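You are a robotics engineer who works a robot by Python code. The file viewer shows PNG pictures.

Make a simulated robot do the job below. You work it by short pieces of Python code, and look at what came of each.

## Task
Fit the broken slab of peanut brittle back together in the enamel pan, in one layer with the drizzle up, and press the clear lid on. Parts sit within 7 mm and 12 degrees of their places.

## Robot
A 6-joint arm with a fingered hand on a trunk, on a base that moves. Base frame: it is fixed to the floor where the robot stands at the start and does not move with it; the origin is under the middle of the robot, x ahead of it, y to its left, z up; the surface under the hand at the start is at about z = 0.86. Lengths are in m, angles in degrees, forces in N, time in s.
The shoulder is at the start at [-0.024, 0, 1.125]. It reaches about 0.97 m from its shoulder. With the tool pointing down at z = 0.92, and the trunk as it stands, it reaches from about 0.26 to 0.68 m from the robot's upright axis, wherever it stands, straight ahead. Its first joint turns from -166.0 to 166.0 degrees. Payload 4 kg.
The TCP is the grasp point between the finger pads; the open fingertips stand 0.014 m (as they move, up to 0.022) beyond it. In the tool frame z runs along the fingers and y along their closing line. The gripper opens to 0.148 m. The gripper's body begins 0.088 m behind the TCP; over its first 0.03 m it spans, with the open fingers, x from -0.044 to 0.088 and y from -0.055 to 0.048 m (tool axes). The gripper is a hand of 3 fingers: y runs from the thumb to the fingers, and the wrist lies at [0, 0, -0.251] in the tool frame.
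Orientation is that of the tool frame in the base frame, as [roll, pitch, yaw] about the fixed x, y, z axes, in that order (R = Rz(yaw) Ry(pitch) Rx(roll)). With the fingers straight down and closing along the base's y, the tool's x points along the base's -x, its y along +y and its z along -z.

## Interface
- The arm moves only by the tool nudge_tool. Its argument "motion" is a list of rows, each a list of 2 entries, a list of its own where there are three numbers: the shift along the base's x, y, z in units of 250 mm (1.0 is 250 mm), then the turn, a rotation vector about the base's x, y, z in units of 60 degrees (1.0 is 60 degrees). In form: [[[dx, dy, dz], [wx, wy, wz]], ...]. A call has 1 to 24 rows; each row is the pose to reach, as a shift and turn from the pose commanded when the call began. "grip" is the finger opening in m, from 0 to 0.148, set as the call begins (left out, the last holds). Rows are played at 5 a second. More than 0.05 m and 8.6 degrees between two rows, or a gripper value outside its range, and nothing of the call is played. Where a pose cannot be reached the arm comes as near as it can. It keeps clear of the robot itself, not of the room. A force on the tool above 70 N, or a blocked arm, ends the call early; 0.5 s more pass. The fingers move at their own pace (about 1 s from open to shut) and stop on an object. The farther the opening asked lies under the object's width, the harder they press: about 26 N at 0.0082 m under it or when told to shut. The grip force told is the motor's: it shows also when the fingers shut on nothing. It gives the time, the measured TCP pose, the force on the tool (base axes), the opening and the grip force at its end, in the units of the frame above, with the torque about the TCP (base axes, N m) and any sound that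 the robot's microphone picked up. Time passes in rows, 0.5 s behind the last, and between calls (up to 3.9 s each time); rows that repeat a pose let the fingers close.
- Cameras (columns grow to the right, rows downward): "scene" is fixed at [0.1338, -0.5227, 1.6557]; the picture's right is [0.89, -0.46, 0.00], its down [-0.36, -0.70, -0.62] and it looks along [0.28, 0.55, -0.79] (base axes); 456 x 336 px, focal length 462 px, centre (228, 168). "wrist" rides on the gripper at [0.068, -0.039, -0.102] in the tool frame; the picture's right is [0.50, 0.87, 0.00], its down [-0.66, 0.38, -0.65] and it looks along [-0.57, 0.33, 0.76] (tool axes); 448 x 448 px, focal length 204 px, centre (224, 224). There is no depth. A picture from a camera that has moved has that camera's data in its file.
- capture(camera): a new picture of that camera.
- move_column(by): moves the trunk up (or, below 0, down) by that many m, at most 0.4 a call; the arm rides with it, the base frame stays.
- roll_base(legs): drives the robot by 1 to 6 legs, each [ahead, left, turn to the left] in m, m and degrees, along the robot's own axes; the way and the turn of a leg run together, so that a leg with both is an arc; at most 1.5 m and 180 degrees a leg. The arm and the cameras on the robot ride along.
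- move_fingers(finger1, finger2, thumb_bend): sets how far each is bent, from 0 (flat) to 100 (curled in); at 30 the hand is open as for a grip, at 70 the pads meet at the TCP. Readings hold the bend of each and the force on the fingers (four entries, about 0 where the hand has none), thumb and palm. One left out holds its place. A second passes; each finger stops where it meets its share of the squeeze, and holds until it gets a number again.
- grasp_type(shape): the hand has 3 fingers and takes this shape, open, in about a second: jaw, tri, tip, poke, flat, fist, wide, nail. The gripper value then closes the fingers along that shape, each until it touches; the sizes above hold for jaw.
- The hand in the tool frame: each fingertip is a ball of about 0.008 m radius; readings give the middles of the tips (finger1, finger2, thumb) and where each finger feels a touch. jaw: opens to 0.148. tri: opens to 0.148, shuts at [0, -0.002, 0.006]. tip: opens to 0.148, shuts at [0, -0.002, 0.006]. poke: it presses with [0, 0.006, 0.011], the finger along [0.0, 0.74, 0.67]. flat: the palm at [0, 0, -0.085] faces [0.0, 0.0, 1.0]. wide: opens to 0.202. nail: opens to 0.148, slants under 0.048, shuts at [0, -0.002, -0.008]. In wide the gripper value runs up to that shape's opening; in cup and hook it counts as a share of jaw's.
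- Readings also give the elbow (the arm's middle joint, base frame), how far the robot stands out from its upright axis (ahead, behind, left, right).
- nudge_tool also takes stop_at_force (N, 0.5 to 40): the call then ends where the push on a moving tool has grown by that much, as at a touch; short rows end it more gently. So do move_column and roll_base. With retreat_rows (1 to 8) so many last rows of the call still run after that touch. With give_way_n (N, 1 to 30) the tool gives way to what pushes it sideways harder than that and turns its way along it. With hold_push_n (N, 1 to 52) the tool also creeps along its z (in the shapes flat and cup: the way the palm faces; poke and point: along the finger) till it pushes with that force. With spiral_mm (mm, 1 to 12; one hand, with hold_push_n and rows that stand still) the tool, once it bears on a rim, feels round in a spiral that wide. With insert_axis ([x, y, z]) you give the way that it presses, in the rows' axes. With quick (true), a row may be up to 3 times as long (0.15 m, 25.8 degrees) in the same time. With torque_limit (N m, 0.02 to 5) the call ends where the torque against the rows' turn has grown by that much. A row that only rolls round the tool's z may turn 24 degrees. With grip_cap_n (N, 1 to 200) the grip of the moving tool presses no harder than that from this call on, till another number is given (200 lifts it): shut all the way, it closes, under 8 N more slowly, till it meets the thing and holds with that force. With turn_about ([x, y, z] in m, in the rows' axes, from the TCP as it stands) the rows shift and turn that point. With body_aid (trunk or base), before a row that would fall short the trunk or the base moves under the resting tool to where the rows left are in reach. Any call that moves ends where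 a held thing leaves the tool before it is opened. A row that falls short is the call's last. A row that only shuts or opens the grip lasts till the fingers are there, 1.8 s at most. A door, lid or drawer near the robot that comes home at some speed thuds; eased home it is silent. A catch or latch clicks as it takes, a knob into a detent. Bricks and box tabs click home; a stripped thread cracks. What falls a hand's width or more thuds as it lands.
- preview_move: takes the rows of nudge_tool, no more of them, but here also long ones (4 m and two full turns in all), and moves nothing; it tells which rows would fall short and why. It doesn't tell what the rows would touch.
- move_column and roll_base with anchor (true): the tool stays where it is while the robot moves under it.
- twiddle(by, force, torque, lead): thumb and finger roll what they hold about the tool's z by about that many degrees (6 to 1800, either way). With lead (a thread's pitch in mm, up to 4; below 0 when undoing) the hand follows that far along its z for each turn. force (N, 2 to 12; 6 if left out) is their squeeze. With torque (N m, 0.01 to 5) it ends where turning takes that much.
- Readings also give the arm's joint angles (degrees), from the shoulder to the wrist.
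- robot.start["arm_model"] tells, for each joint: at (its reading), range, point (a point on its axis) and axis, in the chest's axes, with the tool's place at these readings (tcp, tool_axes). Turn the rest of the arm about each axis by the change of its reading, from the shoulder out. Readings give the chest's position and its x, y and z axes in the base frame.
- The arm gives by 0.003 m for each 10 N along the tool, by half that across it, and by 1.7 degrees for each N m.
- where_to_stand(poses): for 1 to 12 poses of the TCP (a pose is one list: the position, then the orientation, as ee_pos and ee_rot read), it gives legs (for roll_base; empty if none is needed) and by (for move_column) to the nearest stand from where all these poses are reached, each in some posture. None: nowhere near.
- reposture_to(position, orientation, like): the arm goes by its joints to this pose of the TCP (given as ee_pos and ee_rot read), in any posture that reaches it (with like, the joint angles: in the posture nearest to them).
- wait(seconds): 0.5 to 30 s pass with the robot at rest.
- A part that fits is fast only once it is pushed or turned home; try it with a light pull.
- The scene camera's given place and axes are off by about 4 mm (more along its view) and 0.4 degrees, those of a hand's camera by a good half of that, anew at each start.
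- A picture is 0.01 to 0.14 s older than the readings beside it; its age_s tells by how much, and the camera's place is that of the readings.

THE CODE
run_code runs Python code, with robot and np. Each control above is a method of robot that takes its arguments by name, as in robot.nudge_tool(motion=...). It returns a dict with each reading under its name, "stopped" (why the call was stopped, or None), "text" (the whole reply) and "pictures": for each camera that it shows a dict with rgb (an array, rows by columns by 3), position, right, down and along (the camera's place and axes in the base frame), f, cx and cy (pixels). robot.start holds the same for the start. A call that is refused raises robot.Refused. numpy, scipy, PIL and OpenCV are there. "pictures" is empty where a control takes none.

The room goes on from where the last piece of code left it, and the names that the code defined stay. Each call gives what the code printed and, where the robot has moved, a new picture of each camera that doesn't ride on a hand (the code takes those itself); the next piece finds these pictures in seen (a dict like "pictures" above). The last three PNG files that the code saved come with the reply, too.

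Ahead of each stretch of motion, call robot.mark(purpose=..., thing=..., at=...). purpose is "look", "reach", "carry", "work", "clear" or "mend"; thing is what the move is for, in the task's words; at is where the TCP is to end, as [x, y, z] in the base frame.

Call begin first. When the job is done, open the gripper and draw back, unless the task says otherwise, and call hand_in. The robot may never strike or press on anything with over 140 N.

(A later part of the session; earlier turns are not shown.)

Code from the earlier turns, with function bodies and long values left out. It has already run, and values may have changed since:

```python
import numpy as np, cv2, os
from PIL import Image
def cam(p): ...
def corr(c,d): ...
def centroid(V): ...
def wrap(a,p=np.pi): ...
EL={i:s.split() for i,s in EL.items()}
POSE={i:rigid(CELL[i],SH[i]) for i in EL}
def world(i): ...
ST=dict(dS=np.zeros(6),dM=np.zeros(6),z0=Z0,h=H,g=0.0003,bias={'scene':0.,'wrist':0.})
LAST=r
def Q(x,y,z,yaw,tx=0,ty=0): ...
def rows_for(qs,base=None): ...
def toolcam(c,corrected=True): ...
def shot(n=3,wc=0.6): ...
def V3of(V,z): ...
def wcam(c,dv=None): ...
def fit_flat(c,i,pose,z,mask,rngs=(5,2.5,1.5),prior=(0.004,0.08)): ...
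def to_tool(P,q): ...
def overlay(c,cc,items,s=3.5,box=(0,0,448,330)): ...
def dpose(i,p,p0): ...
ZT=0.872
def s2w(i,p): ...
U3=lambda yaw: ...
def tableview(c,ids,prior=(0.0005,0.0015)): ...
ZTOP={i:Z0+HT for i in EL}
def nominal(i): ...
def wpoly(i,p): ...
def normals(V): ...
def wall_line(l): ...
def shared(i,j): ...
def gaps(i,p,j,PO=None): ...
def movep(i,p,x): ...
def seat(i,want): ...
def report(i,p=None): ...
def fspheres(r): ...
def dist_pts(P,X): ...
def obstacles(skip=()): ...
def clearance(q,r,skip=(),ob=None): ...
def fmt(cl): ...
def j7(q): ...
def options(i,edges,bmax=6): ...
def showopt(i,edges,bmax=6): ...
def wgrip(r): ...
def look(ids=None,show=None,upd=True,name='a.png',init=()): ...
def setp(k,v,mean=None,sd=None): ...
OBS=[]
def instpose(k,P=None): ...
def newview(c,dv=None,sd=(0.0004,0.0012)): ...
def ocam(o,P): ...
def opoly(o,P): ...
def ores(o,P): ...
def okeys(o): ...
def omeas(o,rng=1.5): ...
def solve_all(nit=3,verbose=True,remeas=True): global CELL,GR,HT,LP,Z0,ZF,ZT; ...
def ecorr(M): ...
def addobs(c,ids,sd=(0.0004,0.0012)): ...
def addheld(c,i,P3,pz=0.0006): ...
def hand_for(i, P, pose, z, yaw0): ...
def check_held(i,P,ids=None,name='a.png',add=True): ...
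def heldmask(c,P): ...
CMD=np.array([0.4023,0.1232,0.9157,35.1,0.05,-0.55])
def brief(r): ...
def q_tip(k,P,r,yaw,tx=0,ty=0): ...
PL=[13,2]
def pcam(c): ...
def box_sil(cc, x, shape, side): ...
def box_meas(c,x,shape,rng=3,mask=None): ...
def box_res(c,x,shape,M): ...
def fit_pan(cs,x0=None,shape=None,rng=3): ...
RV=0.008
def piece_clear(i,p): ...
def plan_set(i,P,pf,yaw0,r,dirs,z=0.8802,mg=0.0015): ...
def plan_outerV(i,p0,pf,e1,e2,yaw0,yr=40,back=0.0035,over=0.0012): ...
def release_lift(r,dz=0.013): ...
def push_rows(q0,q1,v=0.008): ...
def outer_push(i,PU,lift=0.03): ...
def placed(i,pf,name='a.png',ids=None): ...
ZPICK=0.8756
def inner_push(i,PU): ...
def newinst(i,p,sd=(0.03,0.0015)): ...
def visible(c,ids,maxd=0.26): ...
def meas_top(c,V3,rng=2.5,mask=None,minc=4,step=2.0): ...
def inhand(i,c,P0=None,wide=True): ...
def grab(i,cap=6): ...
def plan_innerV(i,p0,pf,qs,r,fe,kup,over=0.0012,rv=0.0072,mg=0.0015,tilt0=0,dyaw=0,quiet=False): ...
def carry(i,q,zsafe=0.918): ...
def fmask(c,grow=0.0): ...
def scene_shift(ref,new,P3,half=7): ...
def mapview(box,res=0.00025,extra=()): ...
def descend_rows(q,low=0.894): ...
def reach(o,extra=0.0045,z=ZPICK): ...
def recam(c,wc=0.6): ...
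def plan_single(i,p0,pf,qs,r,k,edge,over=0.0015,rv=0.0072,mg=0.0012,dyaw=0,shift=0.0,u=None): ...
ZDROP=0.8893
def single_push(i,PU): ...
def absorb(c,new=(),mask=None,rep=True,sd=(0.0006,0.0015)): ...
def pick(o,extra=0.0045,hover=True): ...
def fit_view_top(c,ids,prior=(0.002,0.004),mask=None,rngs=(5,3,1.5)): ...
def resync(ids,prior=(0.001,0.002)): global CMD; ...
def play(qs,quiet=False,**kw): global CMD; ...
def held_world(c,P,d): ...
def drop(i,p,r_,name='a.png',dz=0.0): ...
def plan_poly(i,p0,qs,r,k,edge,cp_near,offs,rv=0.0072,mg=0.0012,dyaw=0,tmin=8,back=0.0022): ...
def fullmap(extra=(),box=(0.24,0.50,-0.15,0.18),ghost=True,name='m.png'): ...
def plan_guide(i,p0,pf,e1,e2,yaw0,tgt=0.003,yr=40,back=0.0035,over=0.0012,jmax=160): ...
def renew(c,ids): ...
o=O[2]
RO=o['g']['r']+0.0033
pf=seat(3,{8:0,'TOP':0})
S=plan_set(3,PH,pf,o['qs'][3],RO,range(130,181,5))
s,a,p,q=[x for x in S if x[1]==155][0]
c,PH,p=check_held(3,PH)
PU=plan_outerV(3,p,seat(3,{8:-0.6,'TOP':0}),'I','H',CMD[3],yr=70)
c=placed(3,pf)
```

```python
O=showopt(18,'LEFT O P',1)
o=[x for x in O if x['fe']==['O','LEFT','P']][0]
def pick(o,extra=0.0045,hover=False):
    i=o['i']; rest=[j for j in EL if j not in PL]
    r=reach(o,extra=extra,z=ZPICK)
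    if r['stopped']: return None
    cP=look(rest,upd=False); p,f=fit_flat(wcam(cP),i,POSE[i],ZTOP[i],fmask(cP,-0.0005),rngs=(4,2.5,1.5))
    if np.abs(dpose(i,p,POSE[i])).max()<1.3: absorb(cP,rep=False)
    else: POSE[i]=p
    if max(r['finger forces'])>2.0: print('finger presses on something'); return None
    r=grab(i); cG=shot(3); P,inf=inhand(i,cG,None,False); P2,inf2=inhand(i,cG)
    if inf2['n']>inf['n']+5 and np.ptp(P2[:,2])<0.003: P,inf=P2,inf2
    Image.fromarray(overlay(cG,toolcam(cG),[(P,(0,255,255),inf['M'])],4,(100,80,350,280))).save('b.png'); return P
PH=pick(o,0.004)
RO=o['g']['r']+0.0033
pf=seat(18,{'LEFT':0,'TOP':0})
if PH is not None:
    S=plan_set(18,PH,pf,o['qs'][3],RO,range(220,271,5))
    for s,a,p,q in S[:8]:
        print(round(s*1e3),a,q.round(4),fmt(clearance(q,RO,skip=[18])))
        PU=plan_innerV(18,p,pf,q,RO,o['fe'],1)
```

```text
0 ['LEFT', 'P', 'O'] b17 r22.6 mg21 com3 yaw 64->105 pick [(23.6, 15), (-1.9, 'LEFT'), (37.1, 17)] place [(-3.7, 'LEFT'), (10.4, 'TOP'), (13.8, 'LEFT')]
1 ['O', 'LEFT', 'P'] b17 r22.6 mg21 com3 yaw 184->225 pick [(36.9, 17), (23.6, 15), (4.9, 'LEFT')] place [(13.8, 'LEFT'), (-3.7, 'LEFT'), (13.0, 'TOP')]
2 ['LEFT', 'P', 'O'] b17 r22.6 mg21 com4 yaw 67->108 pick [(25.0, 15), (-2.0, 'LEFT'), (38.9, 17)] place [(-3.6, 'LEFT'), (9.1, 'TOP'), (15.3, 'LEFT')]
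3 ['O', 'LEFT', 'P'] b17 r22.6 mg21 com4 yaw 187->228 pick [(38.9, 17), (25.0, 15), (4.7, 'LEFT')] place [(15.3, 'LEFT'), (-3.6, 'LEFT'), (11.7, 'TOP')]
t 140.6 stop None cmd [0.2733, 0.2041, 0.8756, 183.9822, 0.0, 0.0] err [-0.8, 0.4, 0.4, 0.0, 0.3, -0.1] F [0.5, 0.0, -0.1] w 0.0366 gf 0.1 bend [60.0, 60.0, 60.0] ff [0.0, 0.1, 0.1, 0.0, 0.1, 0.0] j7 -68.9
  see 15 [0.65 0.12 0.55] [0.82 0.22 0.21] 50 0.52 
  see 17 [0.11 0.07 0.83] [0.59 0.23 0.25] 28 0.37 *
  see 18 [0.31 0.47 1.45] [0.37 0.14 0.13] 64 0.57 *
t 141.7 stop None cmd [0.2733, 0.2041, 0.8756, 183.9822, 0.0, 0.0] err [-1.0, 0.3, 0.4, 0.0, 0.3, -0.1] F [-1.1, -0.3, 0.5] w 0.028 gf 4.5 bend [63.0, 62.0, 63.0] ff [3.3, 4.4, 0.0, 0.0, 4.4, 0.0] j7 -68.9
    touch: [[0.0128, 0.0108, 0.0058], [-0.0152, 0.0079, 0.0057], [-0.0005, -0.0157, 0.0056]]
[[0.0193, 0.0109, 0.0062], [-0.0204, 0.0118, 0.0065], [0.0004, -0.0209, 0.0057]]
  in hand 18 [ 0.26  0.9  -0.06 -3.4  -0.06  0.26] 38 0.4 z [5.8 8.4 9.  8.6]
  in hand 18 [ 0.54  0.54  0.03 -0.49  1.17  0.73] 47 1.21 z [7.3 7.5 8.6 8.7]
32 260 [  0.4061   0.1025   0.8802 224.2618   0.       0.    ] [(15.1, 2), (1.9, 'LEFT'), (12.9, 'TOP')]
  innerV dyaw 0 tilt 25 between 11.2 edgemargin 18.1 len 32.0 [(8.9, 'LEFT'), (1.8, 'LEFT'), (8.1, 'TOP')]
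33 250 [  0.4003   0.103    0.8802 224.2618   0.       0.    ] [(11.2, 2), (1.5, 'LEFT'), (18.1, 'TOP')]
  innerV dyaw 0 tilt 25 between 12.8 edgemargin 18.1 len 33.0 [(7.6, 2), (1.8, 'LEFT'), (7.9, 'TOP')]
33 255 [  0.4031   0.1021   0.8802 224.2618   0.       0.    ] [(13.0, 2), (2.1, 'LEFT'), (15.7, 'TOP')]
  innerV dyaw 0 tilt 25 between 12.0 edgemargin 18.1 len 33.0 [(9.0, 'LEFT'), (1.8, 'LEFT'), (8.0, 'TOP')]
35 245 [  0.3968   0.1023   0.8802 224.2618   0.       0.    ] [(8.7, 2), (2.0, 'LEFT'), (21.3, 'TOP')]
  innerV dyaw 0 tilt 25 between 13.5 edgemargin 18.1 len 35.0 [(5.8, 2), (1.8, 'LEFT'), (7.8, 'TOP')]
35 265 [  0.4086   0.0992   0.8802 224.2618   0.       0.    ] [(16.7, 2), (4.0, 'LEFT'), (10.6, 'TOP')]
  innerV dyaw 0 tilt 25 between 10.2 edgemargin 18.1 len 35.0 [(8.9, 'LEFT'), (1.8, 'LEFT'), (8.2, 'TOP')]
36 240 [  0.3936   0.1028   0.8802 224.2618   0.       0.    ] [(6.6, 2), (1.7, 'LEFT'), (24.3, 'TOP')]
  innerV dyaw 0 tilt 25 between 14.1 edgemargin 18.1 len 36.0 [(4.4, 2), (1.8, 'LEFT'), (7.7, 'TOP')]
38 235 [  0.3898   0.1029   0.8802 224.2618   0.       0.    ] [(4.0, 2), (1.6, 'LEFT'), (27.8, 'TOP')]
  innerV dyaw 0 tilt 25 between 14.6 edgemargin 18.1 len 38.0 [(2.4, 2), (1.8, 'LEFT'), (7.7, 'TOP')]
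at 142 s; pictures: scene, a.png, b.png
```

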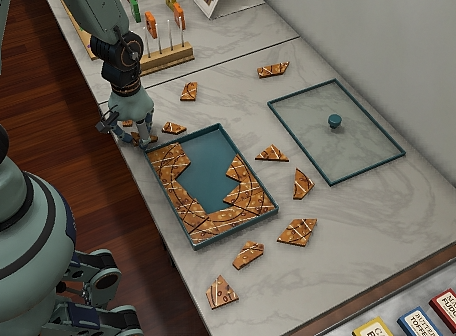

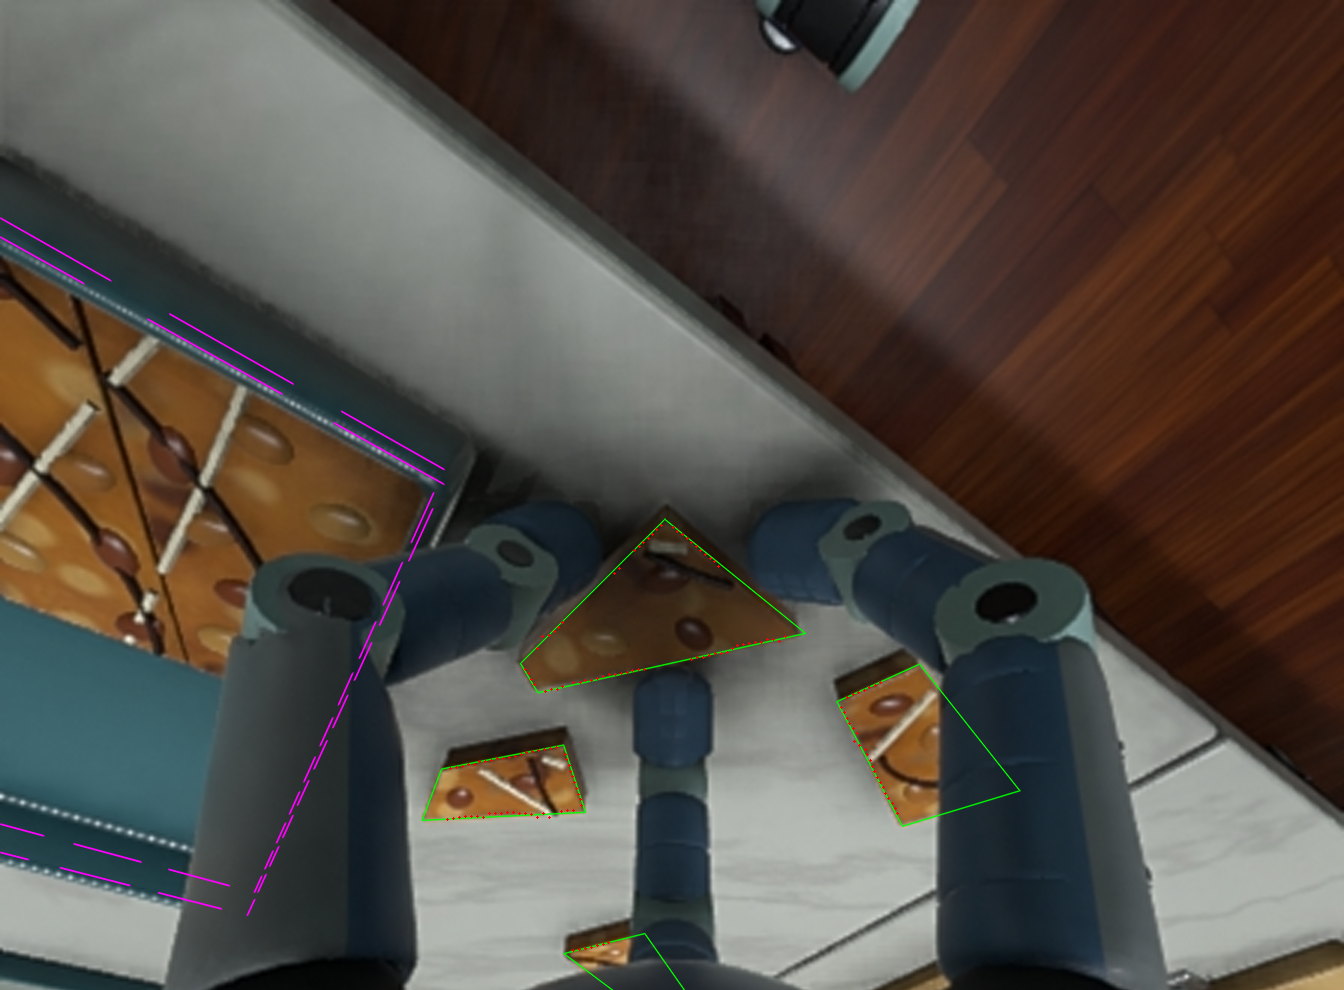

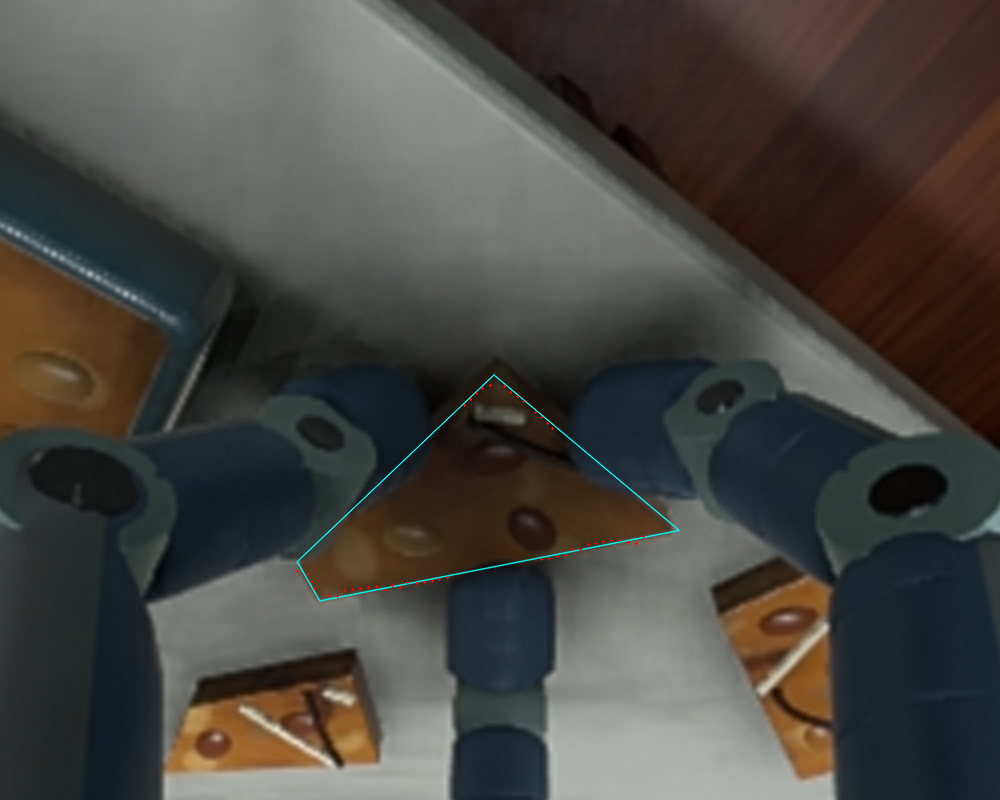

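```python
s,a,p,q=[x for x in S if x[1]==250][0]
r=carry(18,q); c,PH,p=check_held(18,PH)
PU=plan_innerV(18,p,pf,CMD,RO,o['fe'],1)
print(robot.preview_move(motion=rows_for(PU['rows']))['text'][:400]); print(LAST['joint angles'])
```

```text
t 144.3 stop None cmd [0.4003, 0.103, 0.8802, 224.2618, 0.0, 0.0] err [-0.2, 0.8, -0.6, 0.1, -0.1, 0.1] F [-0.5, 0.4, 0.1] w 0.0281 gf 6.1 bend [63.0, 62.0, 63.0] ff [4.4, 6.3, 0.1, 0.0, 6.1, 0.0] j7 -135.1
    touch: [[0.0131, 0.0092, 0.0057], [-0.0169, 0.0085, 0.0059], [-0.0028, -0.0162, 0.0062]]
  in hand 18 [-0.04 -0.3  -1.31 -0.37 -0.03  1.63] 49 0.38 z [6.5 6.8 6.8 6.8]
  see 13 [-0.14  0.13  0.33] [0.31 0.11 0.13] 90 0.32
  see 2 [-0.28 -0.05  0.13] [0.19 0.14 0.08] 142 0.36
  see 3 [-0.14 -0.16 -0.06] [0.11 0.04 0.07] 175 0.3
 piece 18 off nominal [-10.07 -30.68  -1.58] gaps {'TOP': [11.0, 10.7], 'LEFT': [32.0, 30.1]}
  innerV dyaw 0 tilt 25 between 13.1 edgemargin 18.9 len 32.9 [(7.6, 2), (1.8, 'LEFT'), (7.7, 'TOP')]
would fall short: row 4, 5, 6, 7, 8, 9, 10, 11, 12, 13, 14, 15, 16, 17 (row 4: joint 6 at its end (1 is at the shoulder); short by 0.002 m and 5.0 degrees; another posture of the arm reaches the last pose; with body_aid the robot looks for a place from which the rows are in reach)
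fingertips at the last pose, as now bent (base frame): [[0.39, 0.129, 0.906], [0.416, 0.156, 0.912], [0.425, 0.119, 0.
[0.8, 24.9, 0.0, 120.2, 0.0, 27.6, -135.1]
at 144 s; pictures: scene, a.png
```

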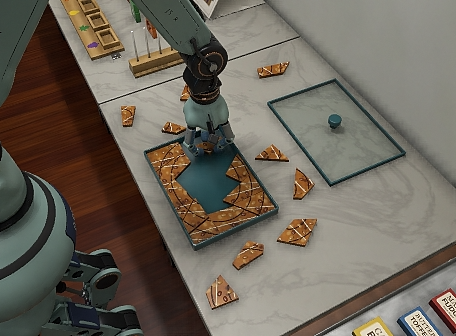

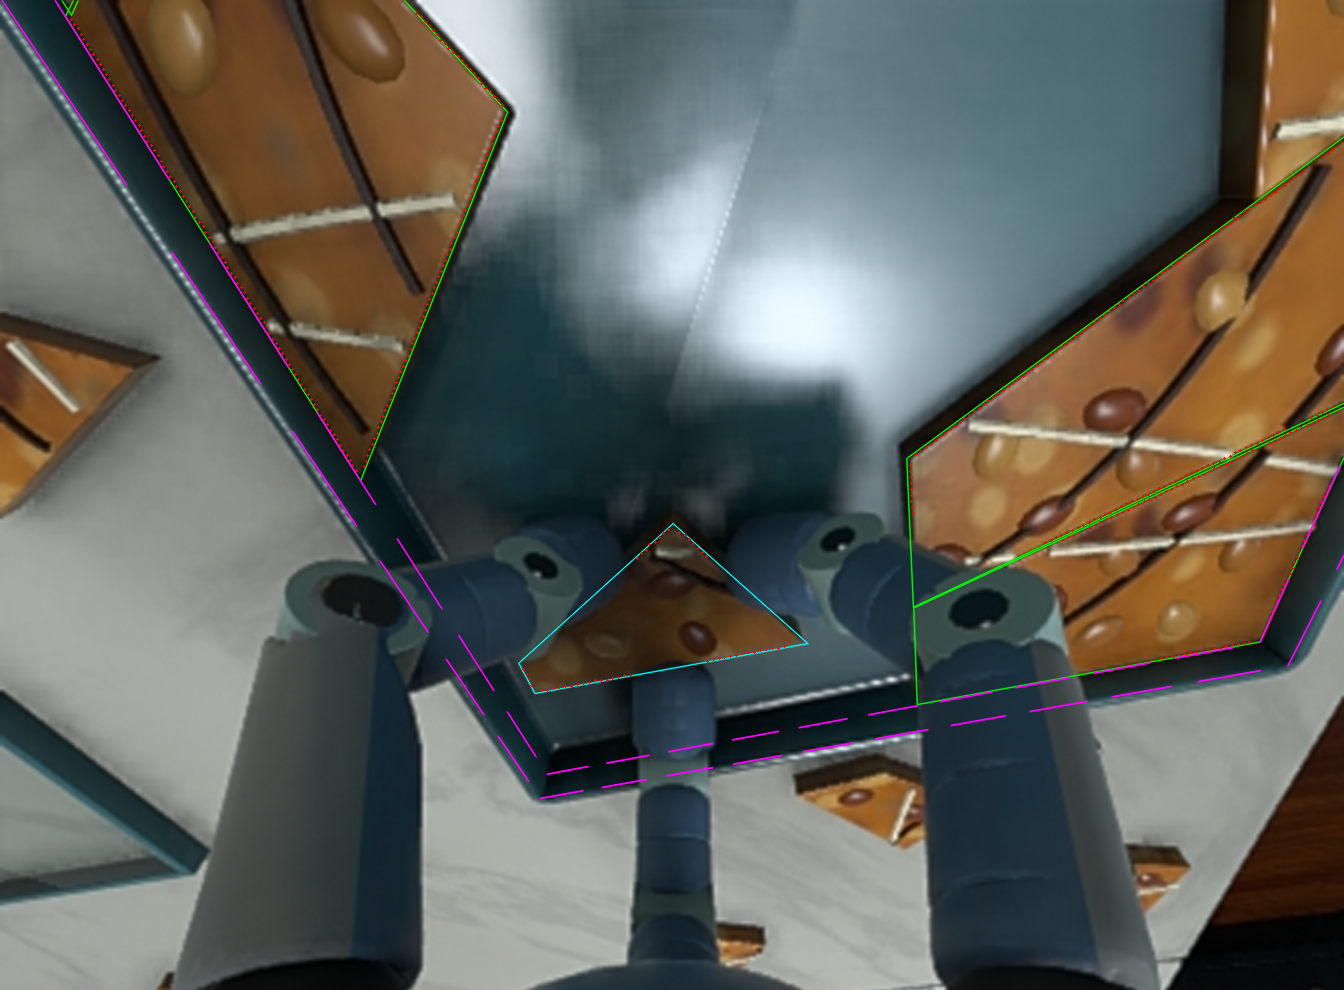

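```python
POSE[18]=p; ZTOP[18]=ZT
for dy in (-10,-16,-22,-30):
    PU=plan_innerV(18,p,pf,CMD,RO,o['fe'],1,dyaw=dy)
    print(robot.preview_move(motion=rows_for(PU['rows']))['text'][:200].split('\n')[0])
PU2=plan_outerV(18,p,pf,'P','O',CMD[3],yr=80)
O=showopt(0,'D I TOP',3); O_=showopt(0,'D H I',3)
fullmap([(PU2['q0'],PU2['r'],(255,0,0)),(PU2['q1'],PU2['r'],(0,0,255))],ghost=False)
```

```text
innerV dyaw -10 tilt 25 between 9.1 edgemargin 13.9 len 32.9 [(4.6, 'LEFT'), (1.8, 'LEFT'), (14.7, 'TOP')]
would fall short: row 4, 5, 6, 7, 8, 9, 10, 11, 12, 13, 14, 15, 16, 17 (row 4: joint 6 at its end (1 is at the shoulder); short by 0.001 m and 4.0 degrees; another posture of the arm reaches the last 
  innerV dyaw -16 tilt 25 between 6.5 edgemargin 11.4 len 32.9 [(2.4, 'LEFT'), (1.8, 'LEFT'), (19.3, 'TOP')]
would fall short: row 4, 5, 6, 7, 8, 9, 10, 11, 12, 13, 14, 15, 16, 17 (row 4: joint 6 at its end (1 is at the shoulder); short by 0.001 m and 3.0 degrees; another posture of the arm reaches the last 
  innerV dyaw -22 tilt 25 between 3.7 edgemargin 9.3 len 32.9 [(0.6, 'LEFT'), (1.8, 'LEFT'), (23.9, 'TOP')]
would fall short: row 5, 6, 7, 8, 9, 10, 11, 12, 13, 14, 15, 16, 17, 18 (row 5: joint 6 at its end (1 is at the shoulder); short by 0.002 m and 4.0 degrees; another posture of the arm reaches the last
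  innerV dyaw -30 tilt 25 between -0.3 edgemargin 3.7 len 32.9 [(-1.8, 'LEFT'), (1.8, 'LEFT'), (29.2, 'TOP')]
would fall short: row 6, 7, 8, 9, 10, 11, 12, 13, 14, 15, 16, 17, 18, 19 (row 6: joint 6 at its end (1 is at the shoulder); short by 0.003 m and 4.0 degrees; another posture of the arm reaches the las
  outerV yaw 172 r 20 fingers (1, 0) miss 0.1 between 10.1 mg 13.0 clear 3.0 len 32.9
0 ['TOP', 'I', 'D'] b38 r27.4 mg19 com1 yaw 8->60 pick [(9000.0, None), (9000.0, None), (9000.0, None)] place [(-5.0, 'TOP'), (2.5, 3), (3.6, 18)]
1 ['D', 'TOP', 'I'] b38 r27.4 mg19 com1 yaw 128->180 pick [(9000.0, None), (9000.0, None), (9000.0, None)] place [(3.6, 18), (-5.0, 'TOP'), (2.5, 3)]
2 ['TOP', 'I', 'D'] b35 r27.3 mg22 com-1 yaw 11->63 pick [(9000.0, None), (9000.0, None), (9000.0, None)] place [(-5.0, 'TOP'), (2.5, 3), (3.6, 18)]
3 ['D', 'TOP', 'I'] b35 r27.3 mg22 com-1 yaw 131->183 pick [(9000.0, None), (9000.0, None), (9000.0, None)] place [(3.6, 18), (-5.0, 'TOP'), (2.5, 3)]
4 ['TOP', 'I', 'D'] b36 r27.2 mg22 com-2 yaw 14->66 pick [(9000.0, None), (9000.0, None), (9000.0, None)] place [(-5.1, 'TOP'), (2.5, 3), (3.6, 18)]
5 ['D', 'TOP', 'I'] b36 r27.2 mg22 com-2 yaw 134->186 pick [(9000.0, None), (9000.0, None), (9000.0, None)] place [(3.6, 18), (-5.1, 'TOP'), (2.5, 3)]
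0 ['I', 'H', 'D'] b36 r27.0 mg14 com-5 yaw -46->6 pick [(191.4, 12), (126.4, 12), (193.4, 12)] place [(2.5, 3), (17.5, 3), (4.1, 18)]
1 ['D', 'I', 'H'] b36 r27.0 mg14 com-5 yaw 74->126 pick [(193.4, 12), (191.4, 12), (126.8, 12)] place [(4.1, 18), (2.5, 3), (17.5, 3)]
2 ['I', 'H', 'D'] b33 r26.9 mg16 com-6 yaw -43->9 pick [(192.5, 12), (126.0, 12), (191.7, 12)] place [(2.5, 3), (15.5, 3), (4.3, 18)]
3 ['D', 'I', 'H'] b33 r26.9 mg16 com-6 yaw 77->129 pick [(191.7, 12), (192.5, 12), (126.5, 12)] place [(4.3, 18), (2.5, 3), (15.5, 3)]
4 ['I', 'H', 'D'] b34 r26.9 mg14 com-6 yaw -40->12 pick [(193.5, 12), (125.9, 12), (189.9, 12)] place [(2.5, 3), (13.7, 3), (4.4, 18)]
5 ['D', 'I', 'H'] b34 r26.9 mg14 com-6 yaw 80->132 pick [(189.9, 12), (193.5, 12), (126.4, 12)] place [(4.4, 18), (2.5, 3), (13.7, 3)]
at 144 s; pictures: scene, m.png
```

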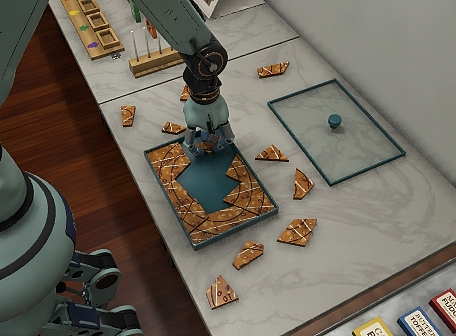

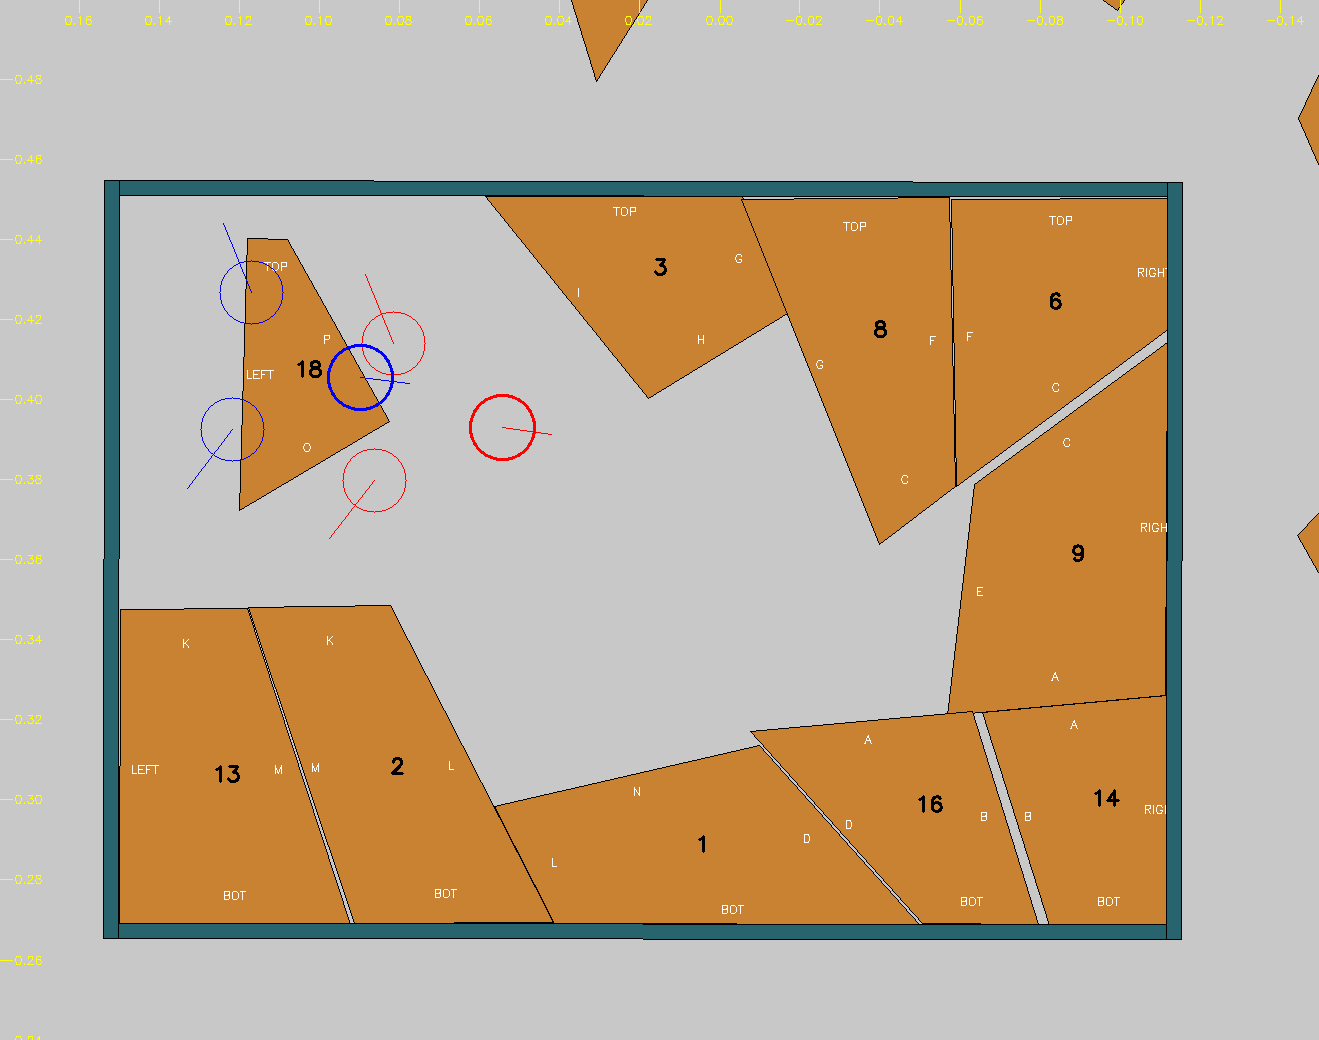

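```python
r=release_lift(RO); r=outer_push(18,PU2)
c=placed(18,pf); absorb(c,new=[18])
```

```text
t 146.2 stop None cmd [0.4003, 0.103, 0.8932, 224.2618, 0.0, 0.0] err [-1.4, 1.4, -0.5, 0.1, -0.1, 0.1] F [0.1, 0.1, 0.4] w 0.035 gf 0.0 bend [60.0, 60.0, 61.0] ff [0.1, 0.1, 0.0, 0.1, 0.0, 0.0] j7 -135.2
t 150.6 stop None cmd [0.4068, 0.105, 0.9112, 172.2618, 0.0, 0.0] err [-0.0, -1.0, 0.2, -0.1, 0.2, -0.1] F [1.3, -0.2, -0.7] w 0.0235 gf 0.1 bend [64.0, 63.0, 64.0] ff [0.0, 0.0, 0.0, 0.1, 0.0, 0.0] j7 -83.6
  see 2 [ 0.06  0.01 -0.21] [0.25 0.14 0.12] 83 0.27 *
  see 3 [0.14 0.02 0.19] [0.39 0.1  0.11] 74 0.36 *
  see 5 [-0.72 -1.78  0.39] [1.18 0.59 0.63] 44 0.5 
  see 8 [ 0.83  0.07 -0.23] [0.3  0.13 0.15] 103 0.34 *
  see 13 [-0.29 -0.16  0.17] [0.15 0.11 0.05] 148 0.25 *
  see 15 [ 0.28 -0.5   0.21] [0.53 0.22 0.14] 82 0.5 *
  see 18 [-0.02 -0.43  0.45] [0.58 0.37 0.23] 32 0.29 *
slab 262.2 180.9 g 0.41+-0.05 z0 0.8603 h 6.68 zf 0.8648 bt [-0.39  0.14] dM [-0.4  1.2 -3.  -3.6  1.6 -3.5] med 0.42 maxshape 0.21
  view [ 0.  -0.3  0.1  2.1  1.4 -1.2]
 piece 2 off nominal [-0.83  0.37  0.2 ] gaps {'BOT': [0.1, 0.3], 1: [0.0, 0.1], 13: [0.4, 0.8]}
 piece 3 off nominal [ 0.86 -1.75 -0.06] gaps {'TOP': [0.1, 0.0], 8: [0.1, -0.2]}
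 piece 8 off nominal [ 0.71 -1.24  0.67] gaps {'TOP': [0.0, 0.6], 3: [-0.2, 0.1], 6: [0.2, 0.6]}
 piece 13 off nominal [-1.09  0.07 -0.11] gaps {'LEFT': [0.3, 0.2], 'BOT': [-0.1, -0.2], 2: [0.8, 0.4]}
 piece 18 off nominal [ 0.91 -0.13  0.49] gaps {'TOP': [0.1, 0.1], 'LEFT': [0.2, 0.8]}
at 151 s; pictures: scene, a.png
```

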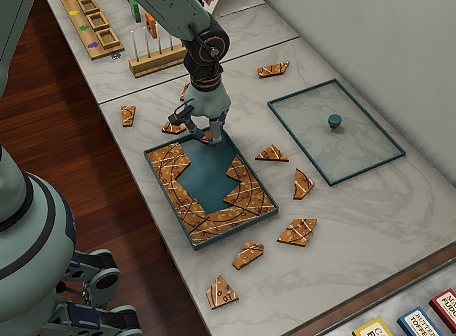

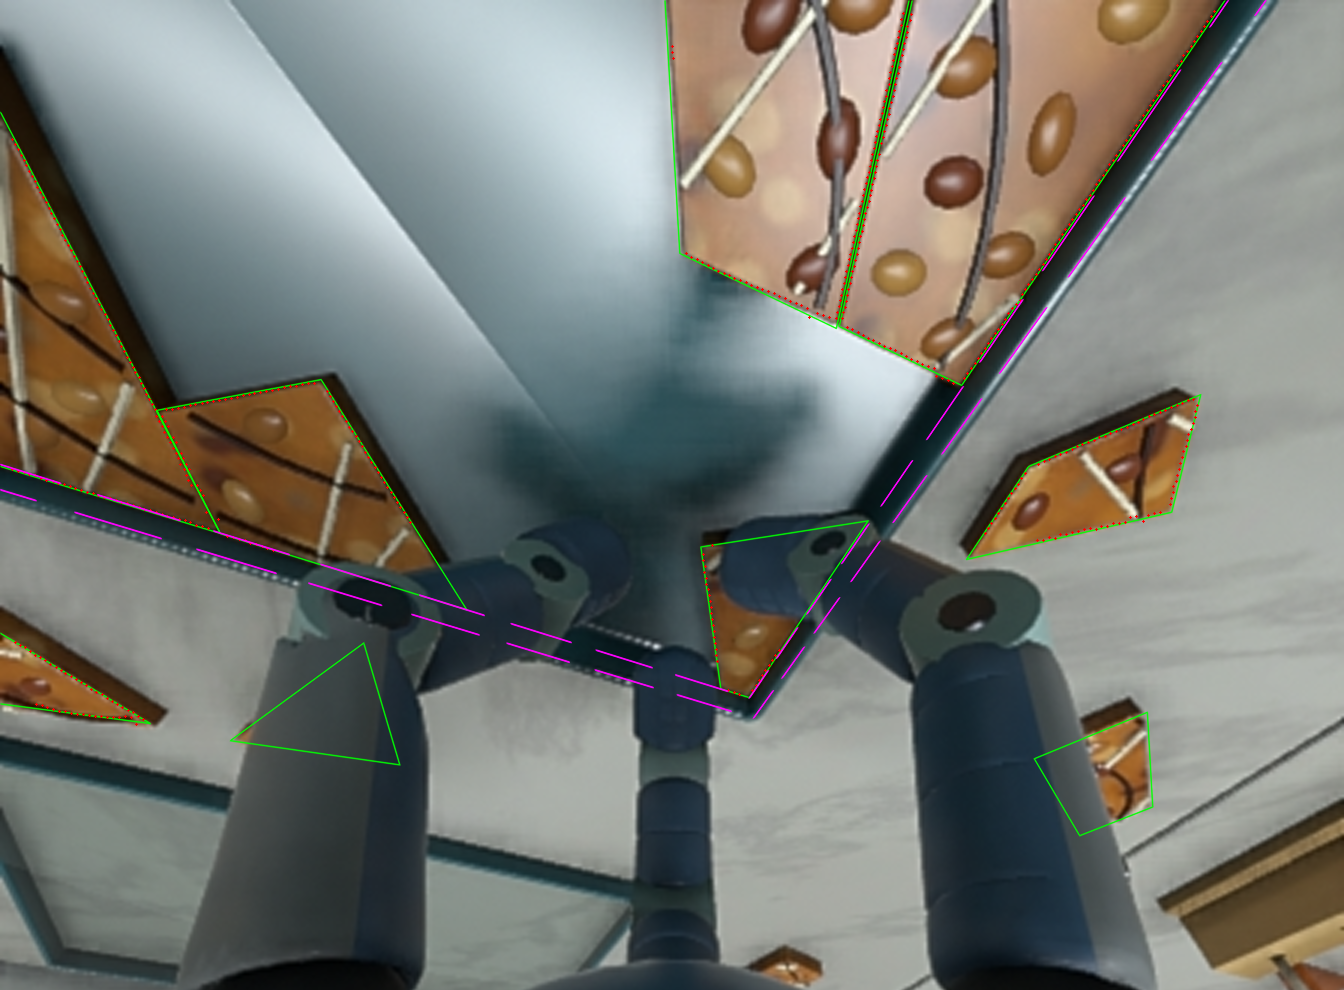

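```python
def jaw_pose(i,p,eF,eT,smid,clF=0.003,clT=0.004,z=ZPICK,yaw0=170):
    V=wpoly(i,p); N=normals(V); a=EL[i].index(eF); b=EL[i].index(eT); n=N[a]; t_=np.array([-n[1],n[0]]); L=(V[(a+1)%len(V)]-V[a])@t_
    m=V[a]+t_*smid; w=((m-V[b])@N[b])/(n@N[b]); r=(w+2*RV+clF+clT)/1.5
    c=m+n*(RV+clF-0.5*r); yaw=yaw0+wrap(np.degrees(np.arctan2(-n[1],-n[0]))-90-yaw0,360)
    print('  L %.1f w %.1f r %.1f f at %.1f %.1f com s %.1f'%(L*1e3,w*1e3,r*1e3,(smid-0.866*r)*1e3,(smid+0.866*r)*1e3,(centroid(V)-V[a])@t_*1e3),'thumb on its edge at %.1f of %.1f'%(np.linalg.norm(m-n*w-V[b])*1e3,np.linalg.norm(V[(b+1)%len(V)]-V[b])*1e3))
    return Q(*c,z,yaw),r
print(RV,EL[0])
qp,rj=jaw_pose(0,POSE[0],'D','I',0.048); print(qp,fmt(clearance(qp,rj)))
qs_,_=jaw_pose(0,seat(0,{3:1.5,'TOP':1.5}),'D','I',0.048,clF=0,clT=0.007,z=ZDROP,yaw0=220); print(qs_,fmt(clearance(qs_,rj+0.003,skip=[0])),j7(qs_))
print(robot.preview_move(motion=rows_for([qp+[0,0,0.04,0,0,0],qp]))['text'][:300])
print([ (o_['cam'],len(o_['M'])) for o_ in OBS if o_['i']==0])
sc=seen['scene']; Image.fromarray(overlay(cam(sc),corr(cam(sc),ST['dS']),[(V3of(world(j),ZTOP[j]),(0,255,0),None) for j in EL],3,(0,0,456,336))).save('a.png')
fullmap([(qs_,rj,(255,0,0))])
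```

```text
0.008 ['H', 'I', 'TOP', 'D']
  L 92.2 w 35.2 r 38.8 f at 14.4 81.6 com s 54.4 thumb on its edge at 50.2 of 65.7
[  0.67779425   0.27781929   0.8756     170.24399666   0.           0.        ] [(2.3, 0), (2.3, 0), (3.3, 0)]
  L 92.2 w 35.2 r 38.8 f at 14.4 81.6 com s 54.4 thumb on its edge at 50.2 of 65.7
[  0.42156043   0.06753787   0.8893     221.9227837    0.           0.        ] [(31.5, 2), (7.6, 'TOP'), (-6.2, 'TOP')] -137.8666583665728
every row is in reach
fingertips at the last pose, as now bent (base frame): [[0.663, 0.291, 0.87], [0.696, 0.285, 0.87], [0.674, 0.258, 0.87]]
[('scene', 56), ('wrist', 51), ('wrist', 52), ('wrist', 39)]
at 151 s; pictures: scene, a.png, m.png
```

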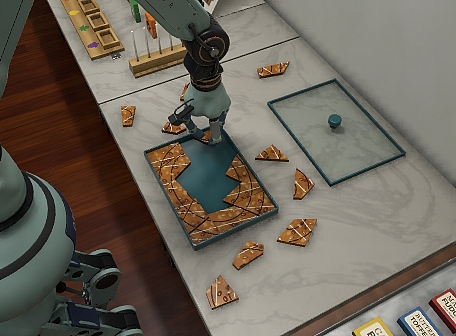

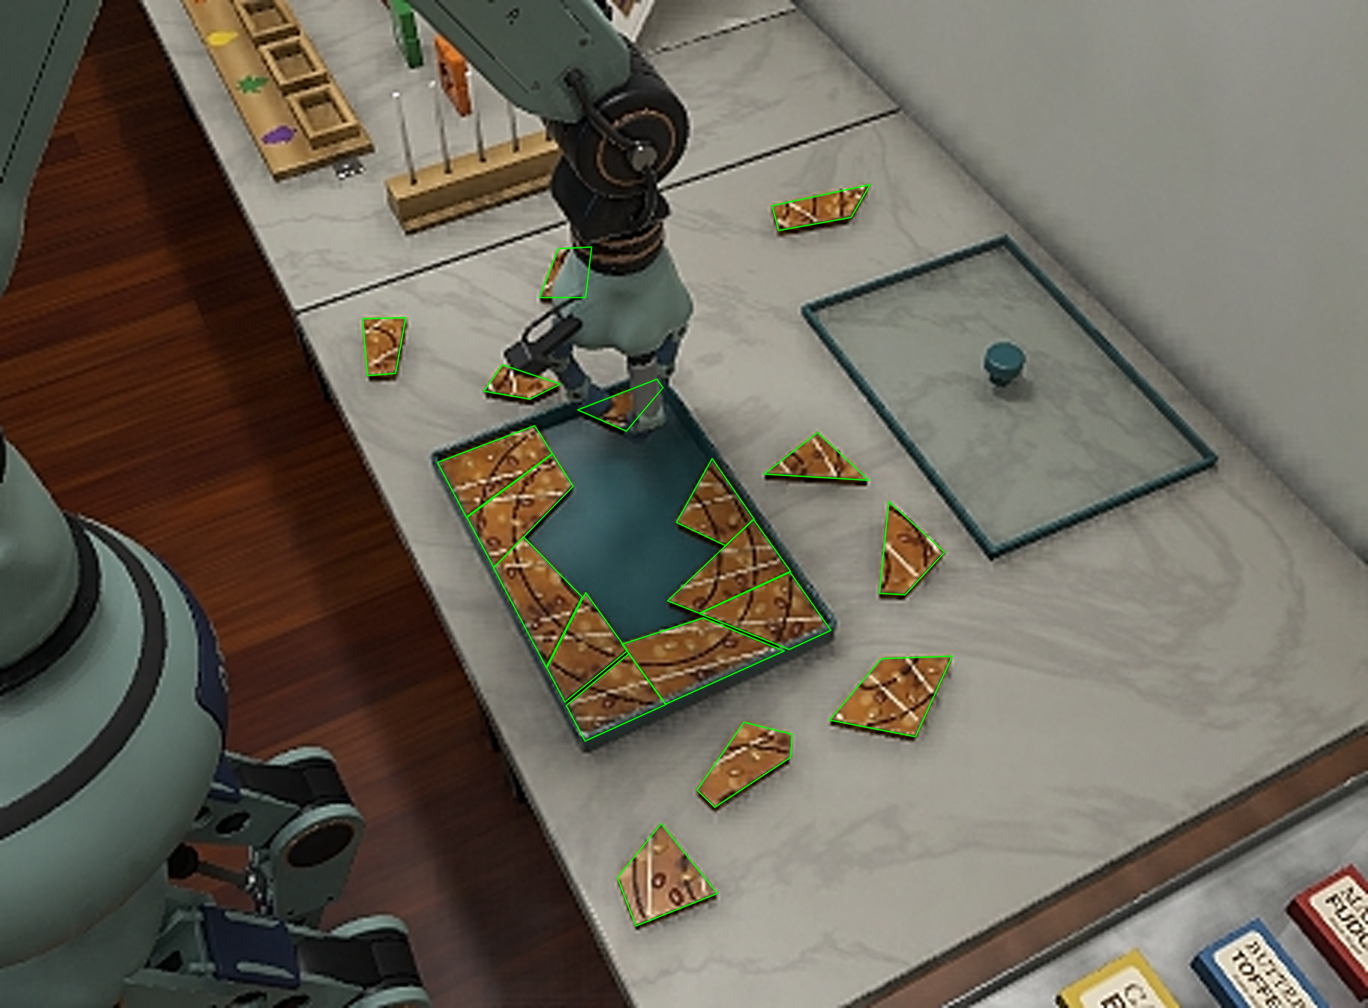

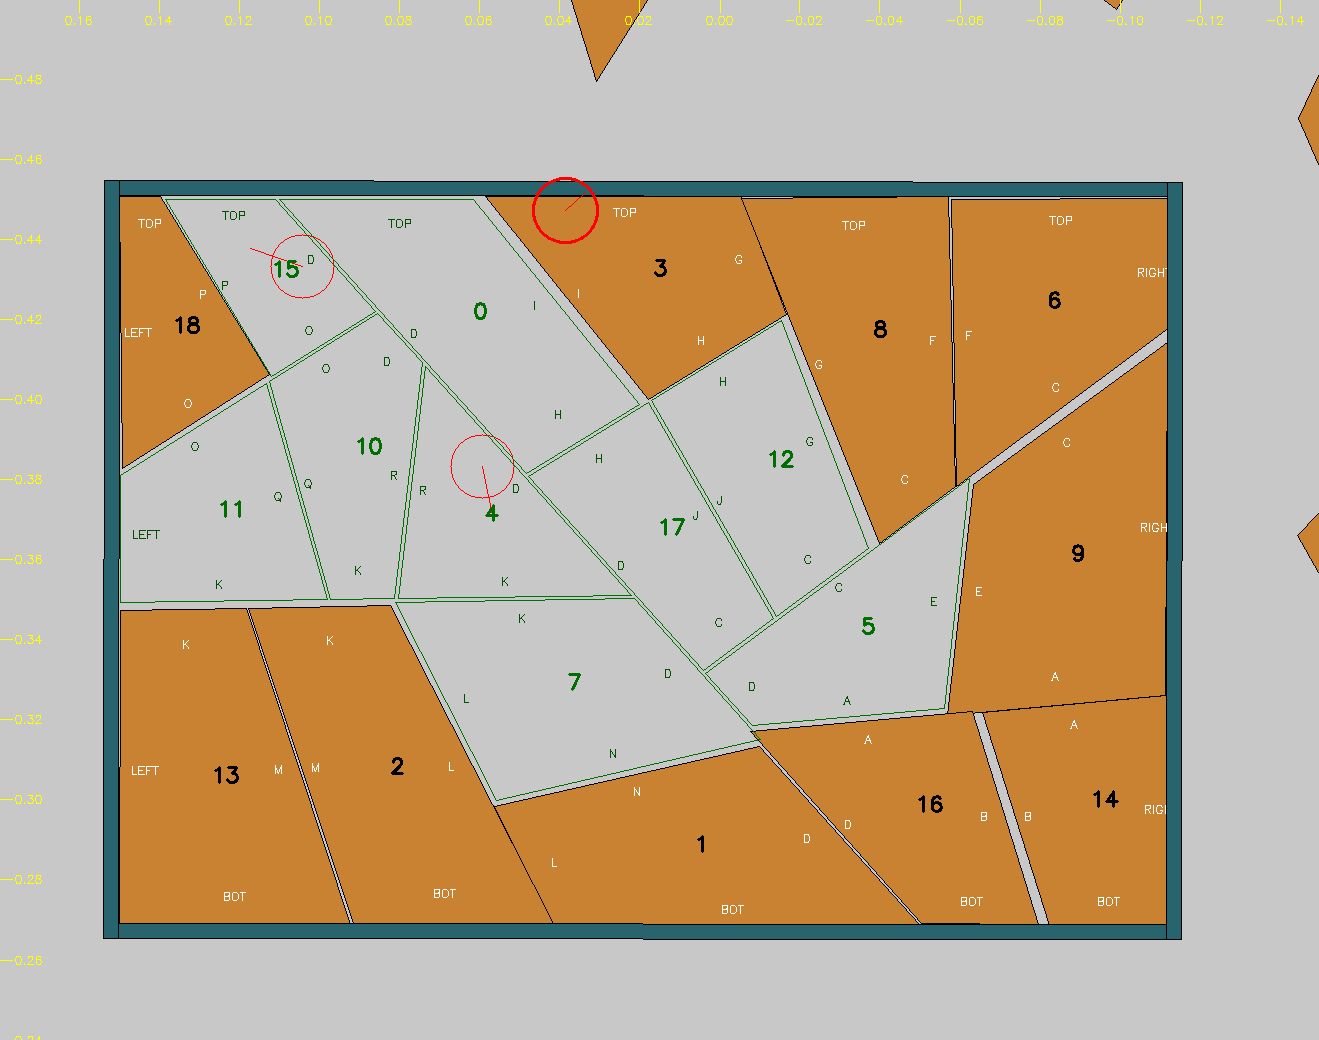

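```python
robot.mark(purpose='reach',thing='brittle piece 0',at=[float(x) for x in qp[:3]])
q=qp.copy(); q[2]=0.889
r=play(descend_rows(q),grip=wgrip(rj))
cP=look([0,3,4,12,15],upd=False); p0,f=fit_flat(wcam(cP),0,POSE[0],ZTOP[0],fmask(cP,-0.0005),rngs=(5,3,2,1.5)); print(dpose(0,p0,POSE[0]),f['sd'],f['n'],f['med'])
qp2,rj2=jaw_pose(0,p0,'D','I',0.048); print((qp2-qp).round(4),rj2-rj)
```

```text
t 153.2 stop None cmd [0.6778, 0.2778, 0.889, 170.244, 0.0, 0.0] err [0.1, 0.4, -0.6, -0.1, 0.0, 0.1] F [0.2, 0.2, -0.4] w 0.0606 gf 0.1 bend [53.0, 53.0, 54.0] ff [0.0, 0.0, 0.0, 0.0, 0.0, 0.0] j7 -66.3
  see 0 [0.86 1.32 0.43] [0.17 0.09 0.08] 147 0.7 *
[0.86 1.33 0.41] [0.17 0.09 0.08] 148 0.68
  L 92.2 w 35.2 r 38.8 f at 14.4 81.6 com s 54.4 thumb on its edge at 50.2 of 65.7
[0.0008 0.0014 0.     0.4138 0.     0.    ] 2.7755575615628914e-17
at 153 s; pictures: scene, a.png
```

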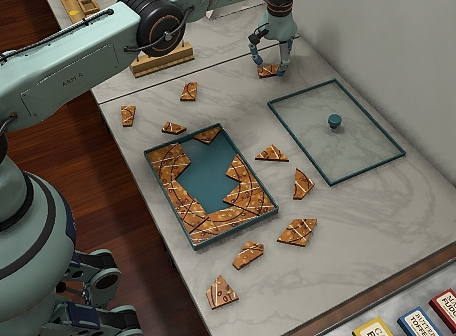

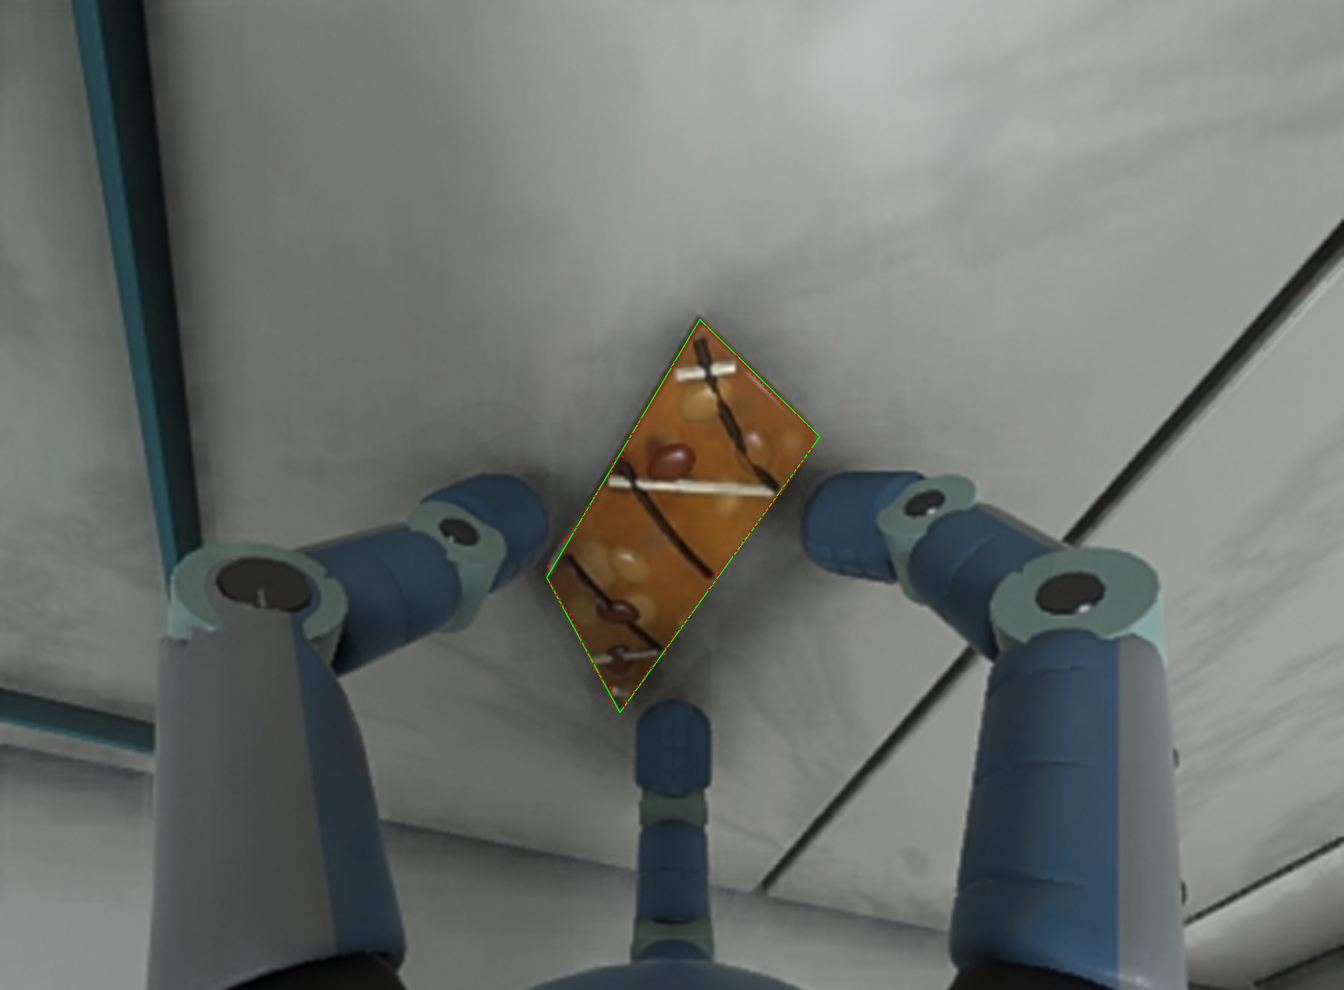

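```python
for dz in (-0.003,-0.002,-0.001,0,0.001):
    p_,f=fit_flat(wcam(cP),0,p0,ZTOP[0]+dz,fmask(cP,-0.0005),rngs=(2.5,1.5)); print(dz,dpose(0,p_,POSE[0]),f['n'],f['med'])
absorb(cP,rep=False)
p0,f=fit_flat(wcam(cP),0,POSE[0],ZTOP[0],fmask(cP,-0.0005),rngs=(4,2,1.5)); print(dpose(0,p0,POSE[0]),f['sd'],f['n'],f['med'])
for dz in (-0.002,-0.001,0,0.001):
    p_,f=fit_flat(wcam(cP),0,p0,ZTOP[0]+dz,fmask(cP,-0.0005),rngs=(2.5,1.5)); print(dz,dpose(0,p_,POSE[0]),f['n'],f['med'])
qp2,rj2=jaw_pose(0,p0,'D','I',0.048); print((qp2-qp).round(4),rj2-rj)
```

```text
-0.003 [1.4  2.   1.06] 133 1.34
-0.002 [1.24 1.75 0.82] 140 1.2
-0.001 [1.04 1.54 0.62] 144 0.8
0 [0.85 1.32 0.43] 148 0.65
0.001 [0.64 1.11 0.3 ] 142 0.51
slab 262.2 180.9 g 0.40+-0.05 z0 0.8603 h 6.70 zf 0.8648 bt [-0.39  0.13] dM [-0.5  1.2 -3.1 -3.6  1.8 -3.7] med 0.42 maxshape 0.17
  view [-0.5 -0.8 -0.6 -0.9  0.6 -0.3]
[0.68 1.09 0.12] [0.16 0.09 0.08] 146 0.62
-0.002 [1.04 1.54 0.53] 140 0.95
-0.001 [0.87 1.32 0.31] 147 0.86
0 [0.67 1.09 0.12] 146 0.64
0.001 [0.45 0.88 0.04] 142 0.5
  L 92.3 w 35.4 r 38.9 f at 14.3 81.7 com s 54.5 thumb on its edge at 50.3 of 65.7
[0.0009 0.0013 0.     0.3452 0.     0.    ] 8.315624397070565e-05
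at 153 s; pictures: none, as the robot has not moved
```

```python
p0,f=fit_flat(wcam(cP),0,p0,ZTOP[0]+0.0008,fmask(cP,-0.0005),rngs=(2.5,1.5)); qp2,rj2=jaw_pose(0,p0,'D','I',0.048,clF=0.0026,clT=0.0044,z=ZPICK+0.0006)
r=play([qp2+[0,0,0.008,0,0,0],qp2+[0,0,0.003,0,0,0],qp2]); POSE[0]=p0
if max(r['finger forces'])<2.0:
    r=robot.move_fingers(thumb_bend=66); LAST=r; brief(r); print(r['fingertips'])
    cG=shot(3); P0=to_tool(V3of(world(0),ZTOP[0]),CMD); P0[:,2]=0.008; P0[:,1]+=0.0028
    PH,inf=inhand(0,cG,P0,False)
    Image.fromarray(overlay(cG,toolcam(cG),[(PH,(0,255,255),inf['M'])],4,(100,80,350,280))).save('b.png')
```

```text
L 92.3 w 35.4 r 38.9 f at 14.3 81.7 com s 54.5 thumb on its edge at 50.3 of 65.7
t 154.0 stop None cmd [0.6785, 0.2786, 0.8762, 170.5332, 0.0, 0.0] err [-0.1, 0.7, -1.7, 0.2, 0.1, 0.1] F [0.2, 0.4, 0.7] w 0.0606 gf 0.1 bend [53.0, 53.0, 54.0] ff [0.1, 0.0, 0.0, 0.0, 0.0, 0.1] j7 -66.9
t 155.3 stop None cmd [0.6785, 0.2786, 0.8762, 170.5332, 0.0, 0.0] err [-0.1, -1.1, 1.3, -0.0, -0.2, 0.0] F [-0.7, -1.8, 4.5] w 0.0475 gf 1.9 bend [53.0, 53.0, 60.0] ff [0.0, 0.0, 0.0, 0.1, 4.1, 0.0] j7 -66.8
    touch: [-, -, [0.0001, -0.036, 0.0186]]
[[0.0345, 0.0181, 0.0059], [-0.0333, 0.0185, 0.0056], [0.0004, -0.0331, 0.01]]
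  in hand 0 [ 0.88 -0.24  2.19 -0.21  0.13 -0.37] 125 0.56 z [10.  10.2 10.3 10.2]
at 156 s; pictures: scene, b.png
```

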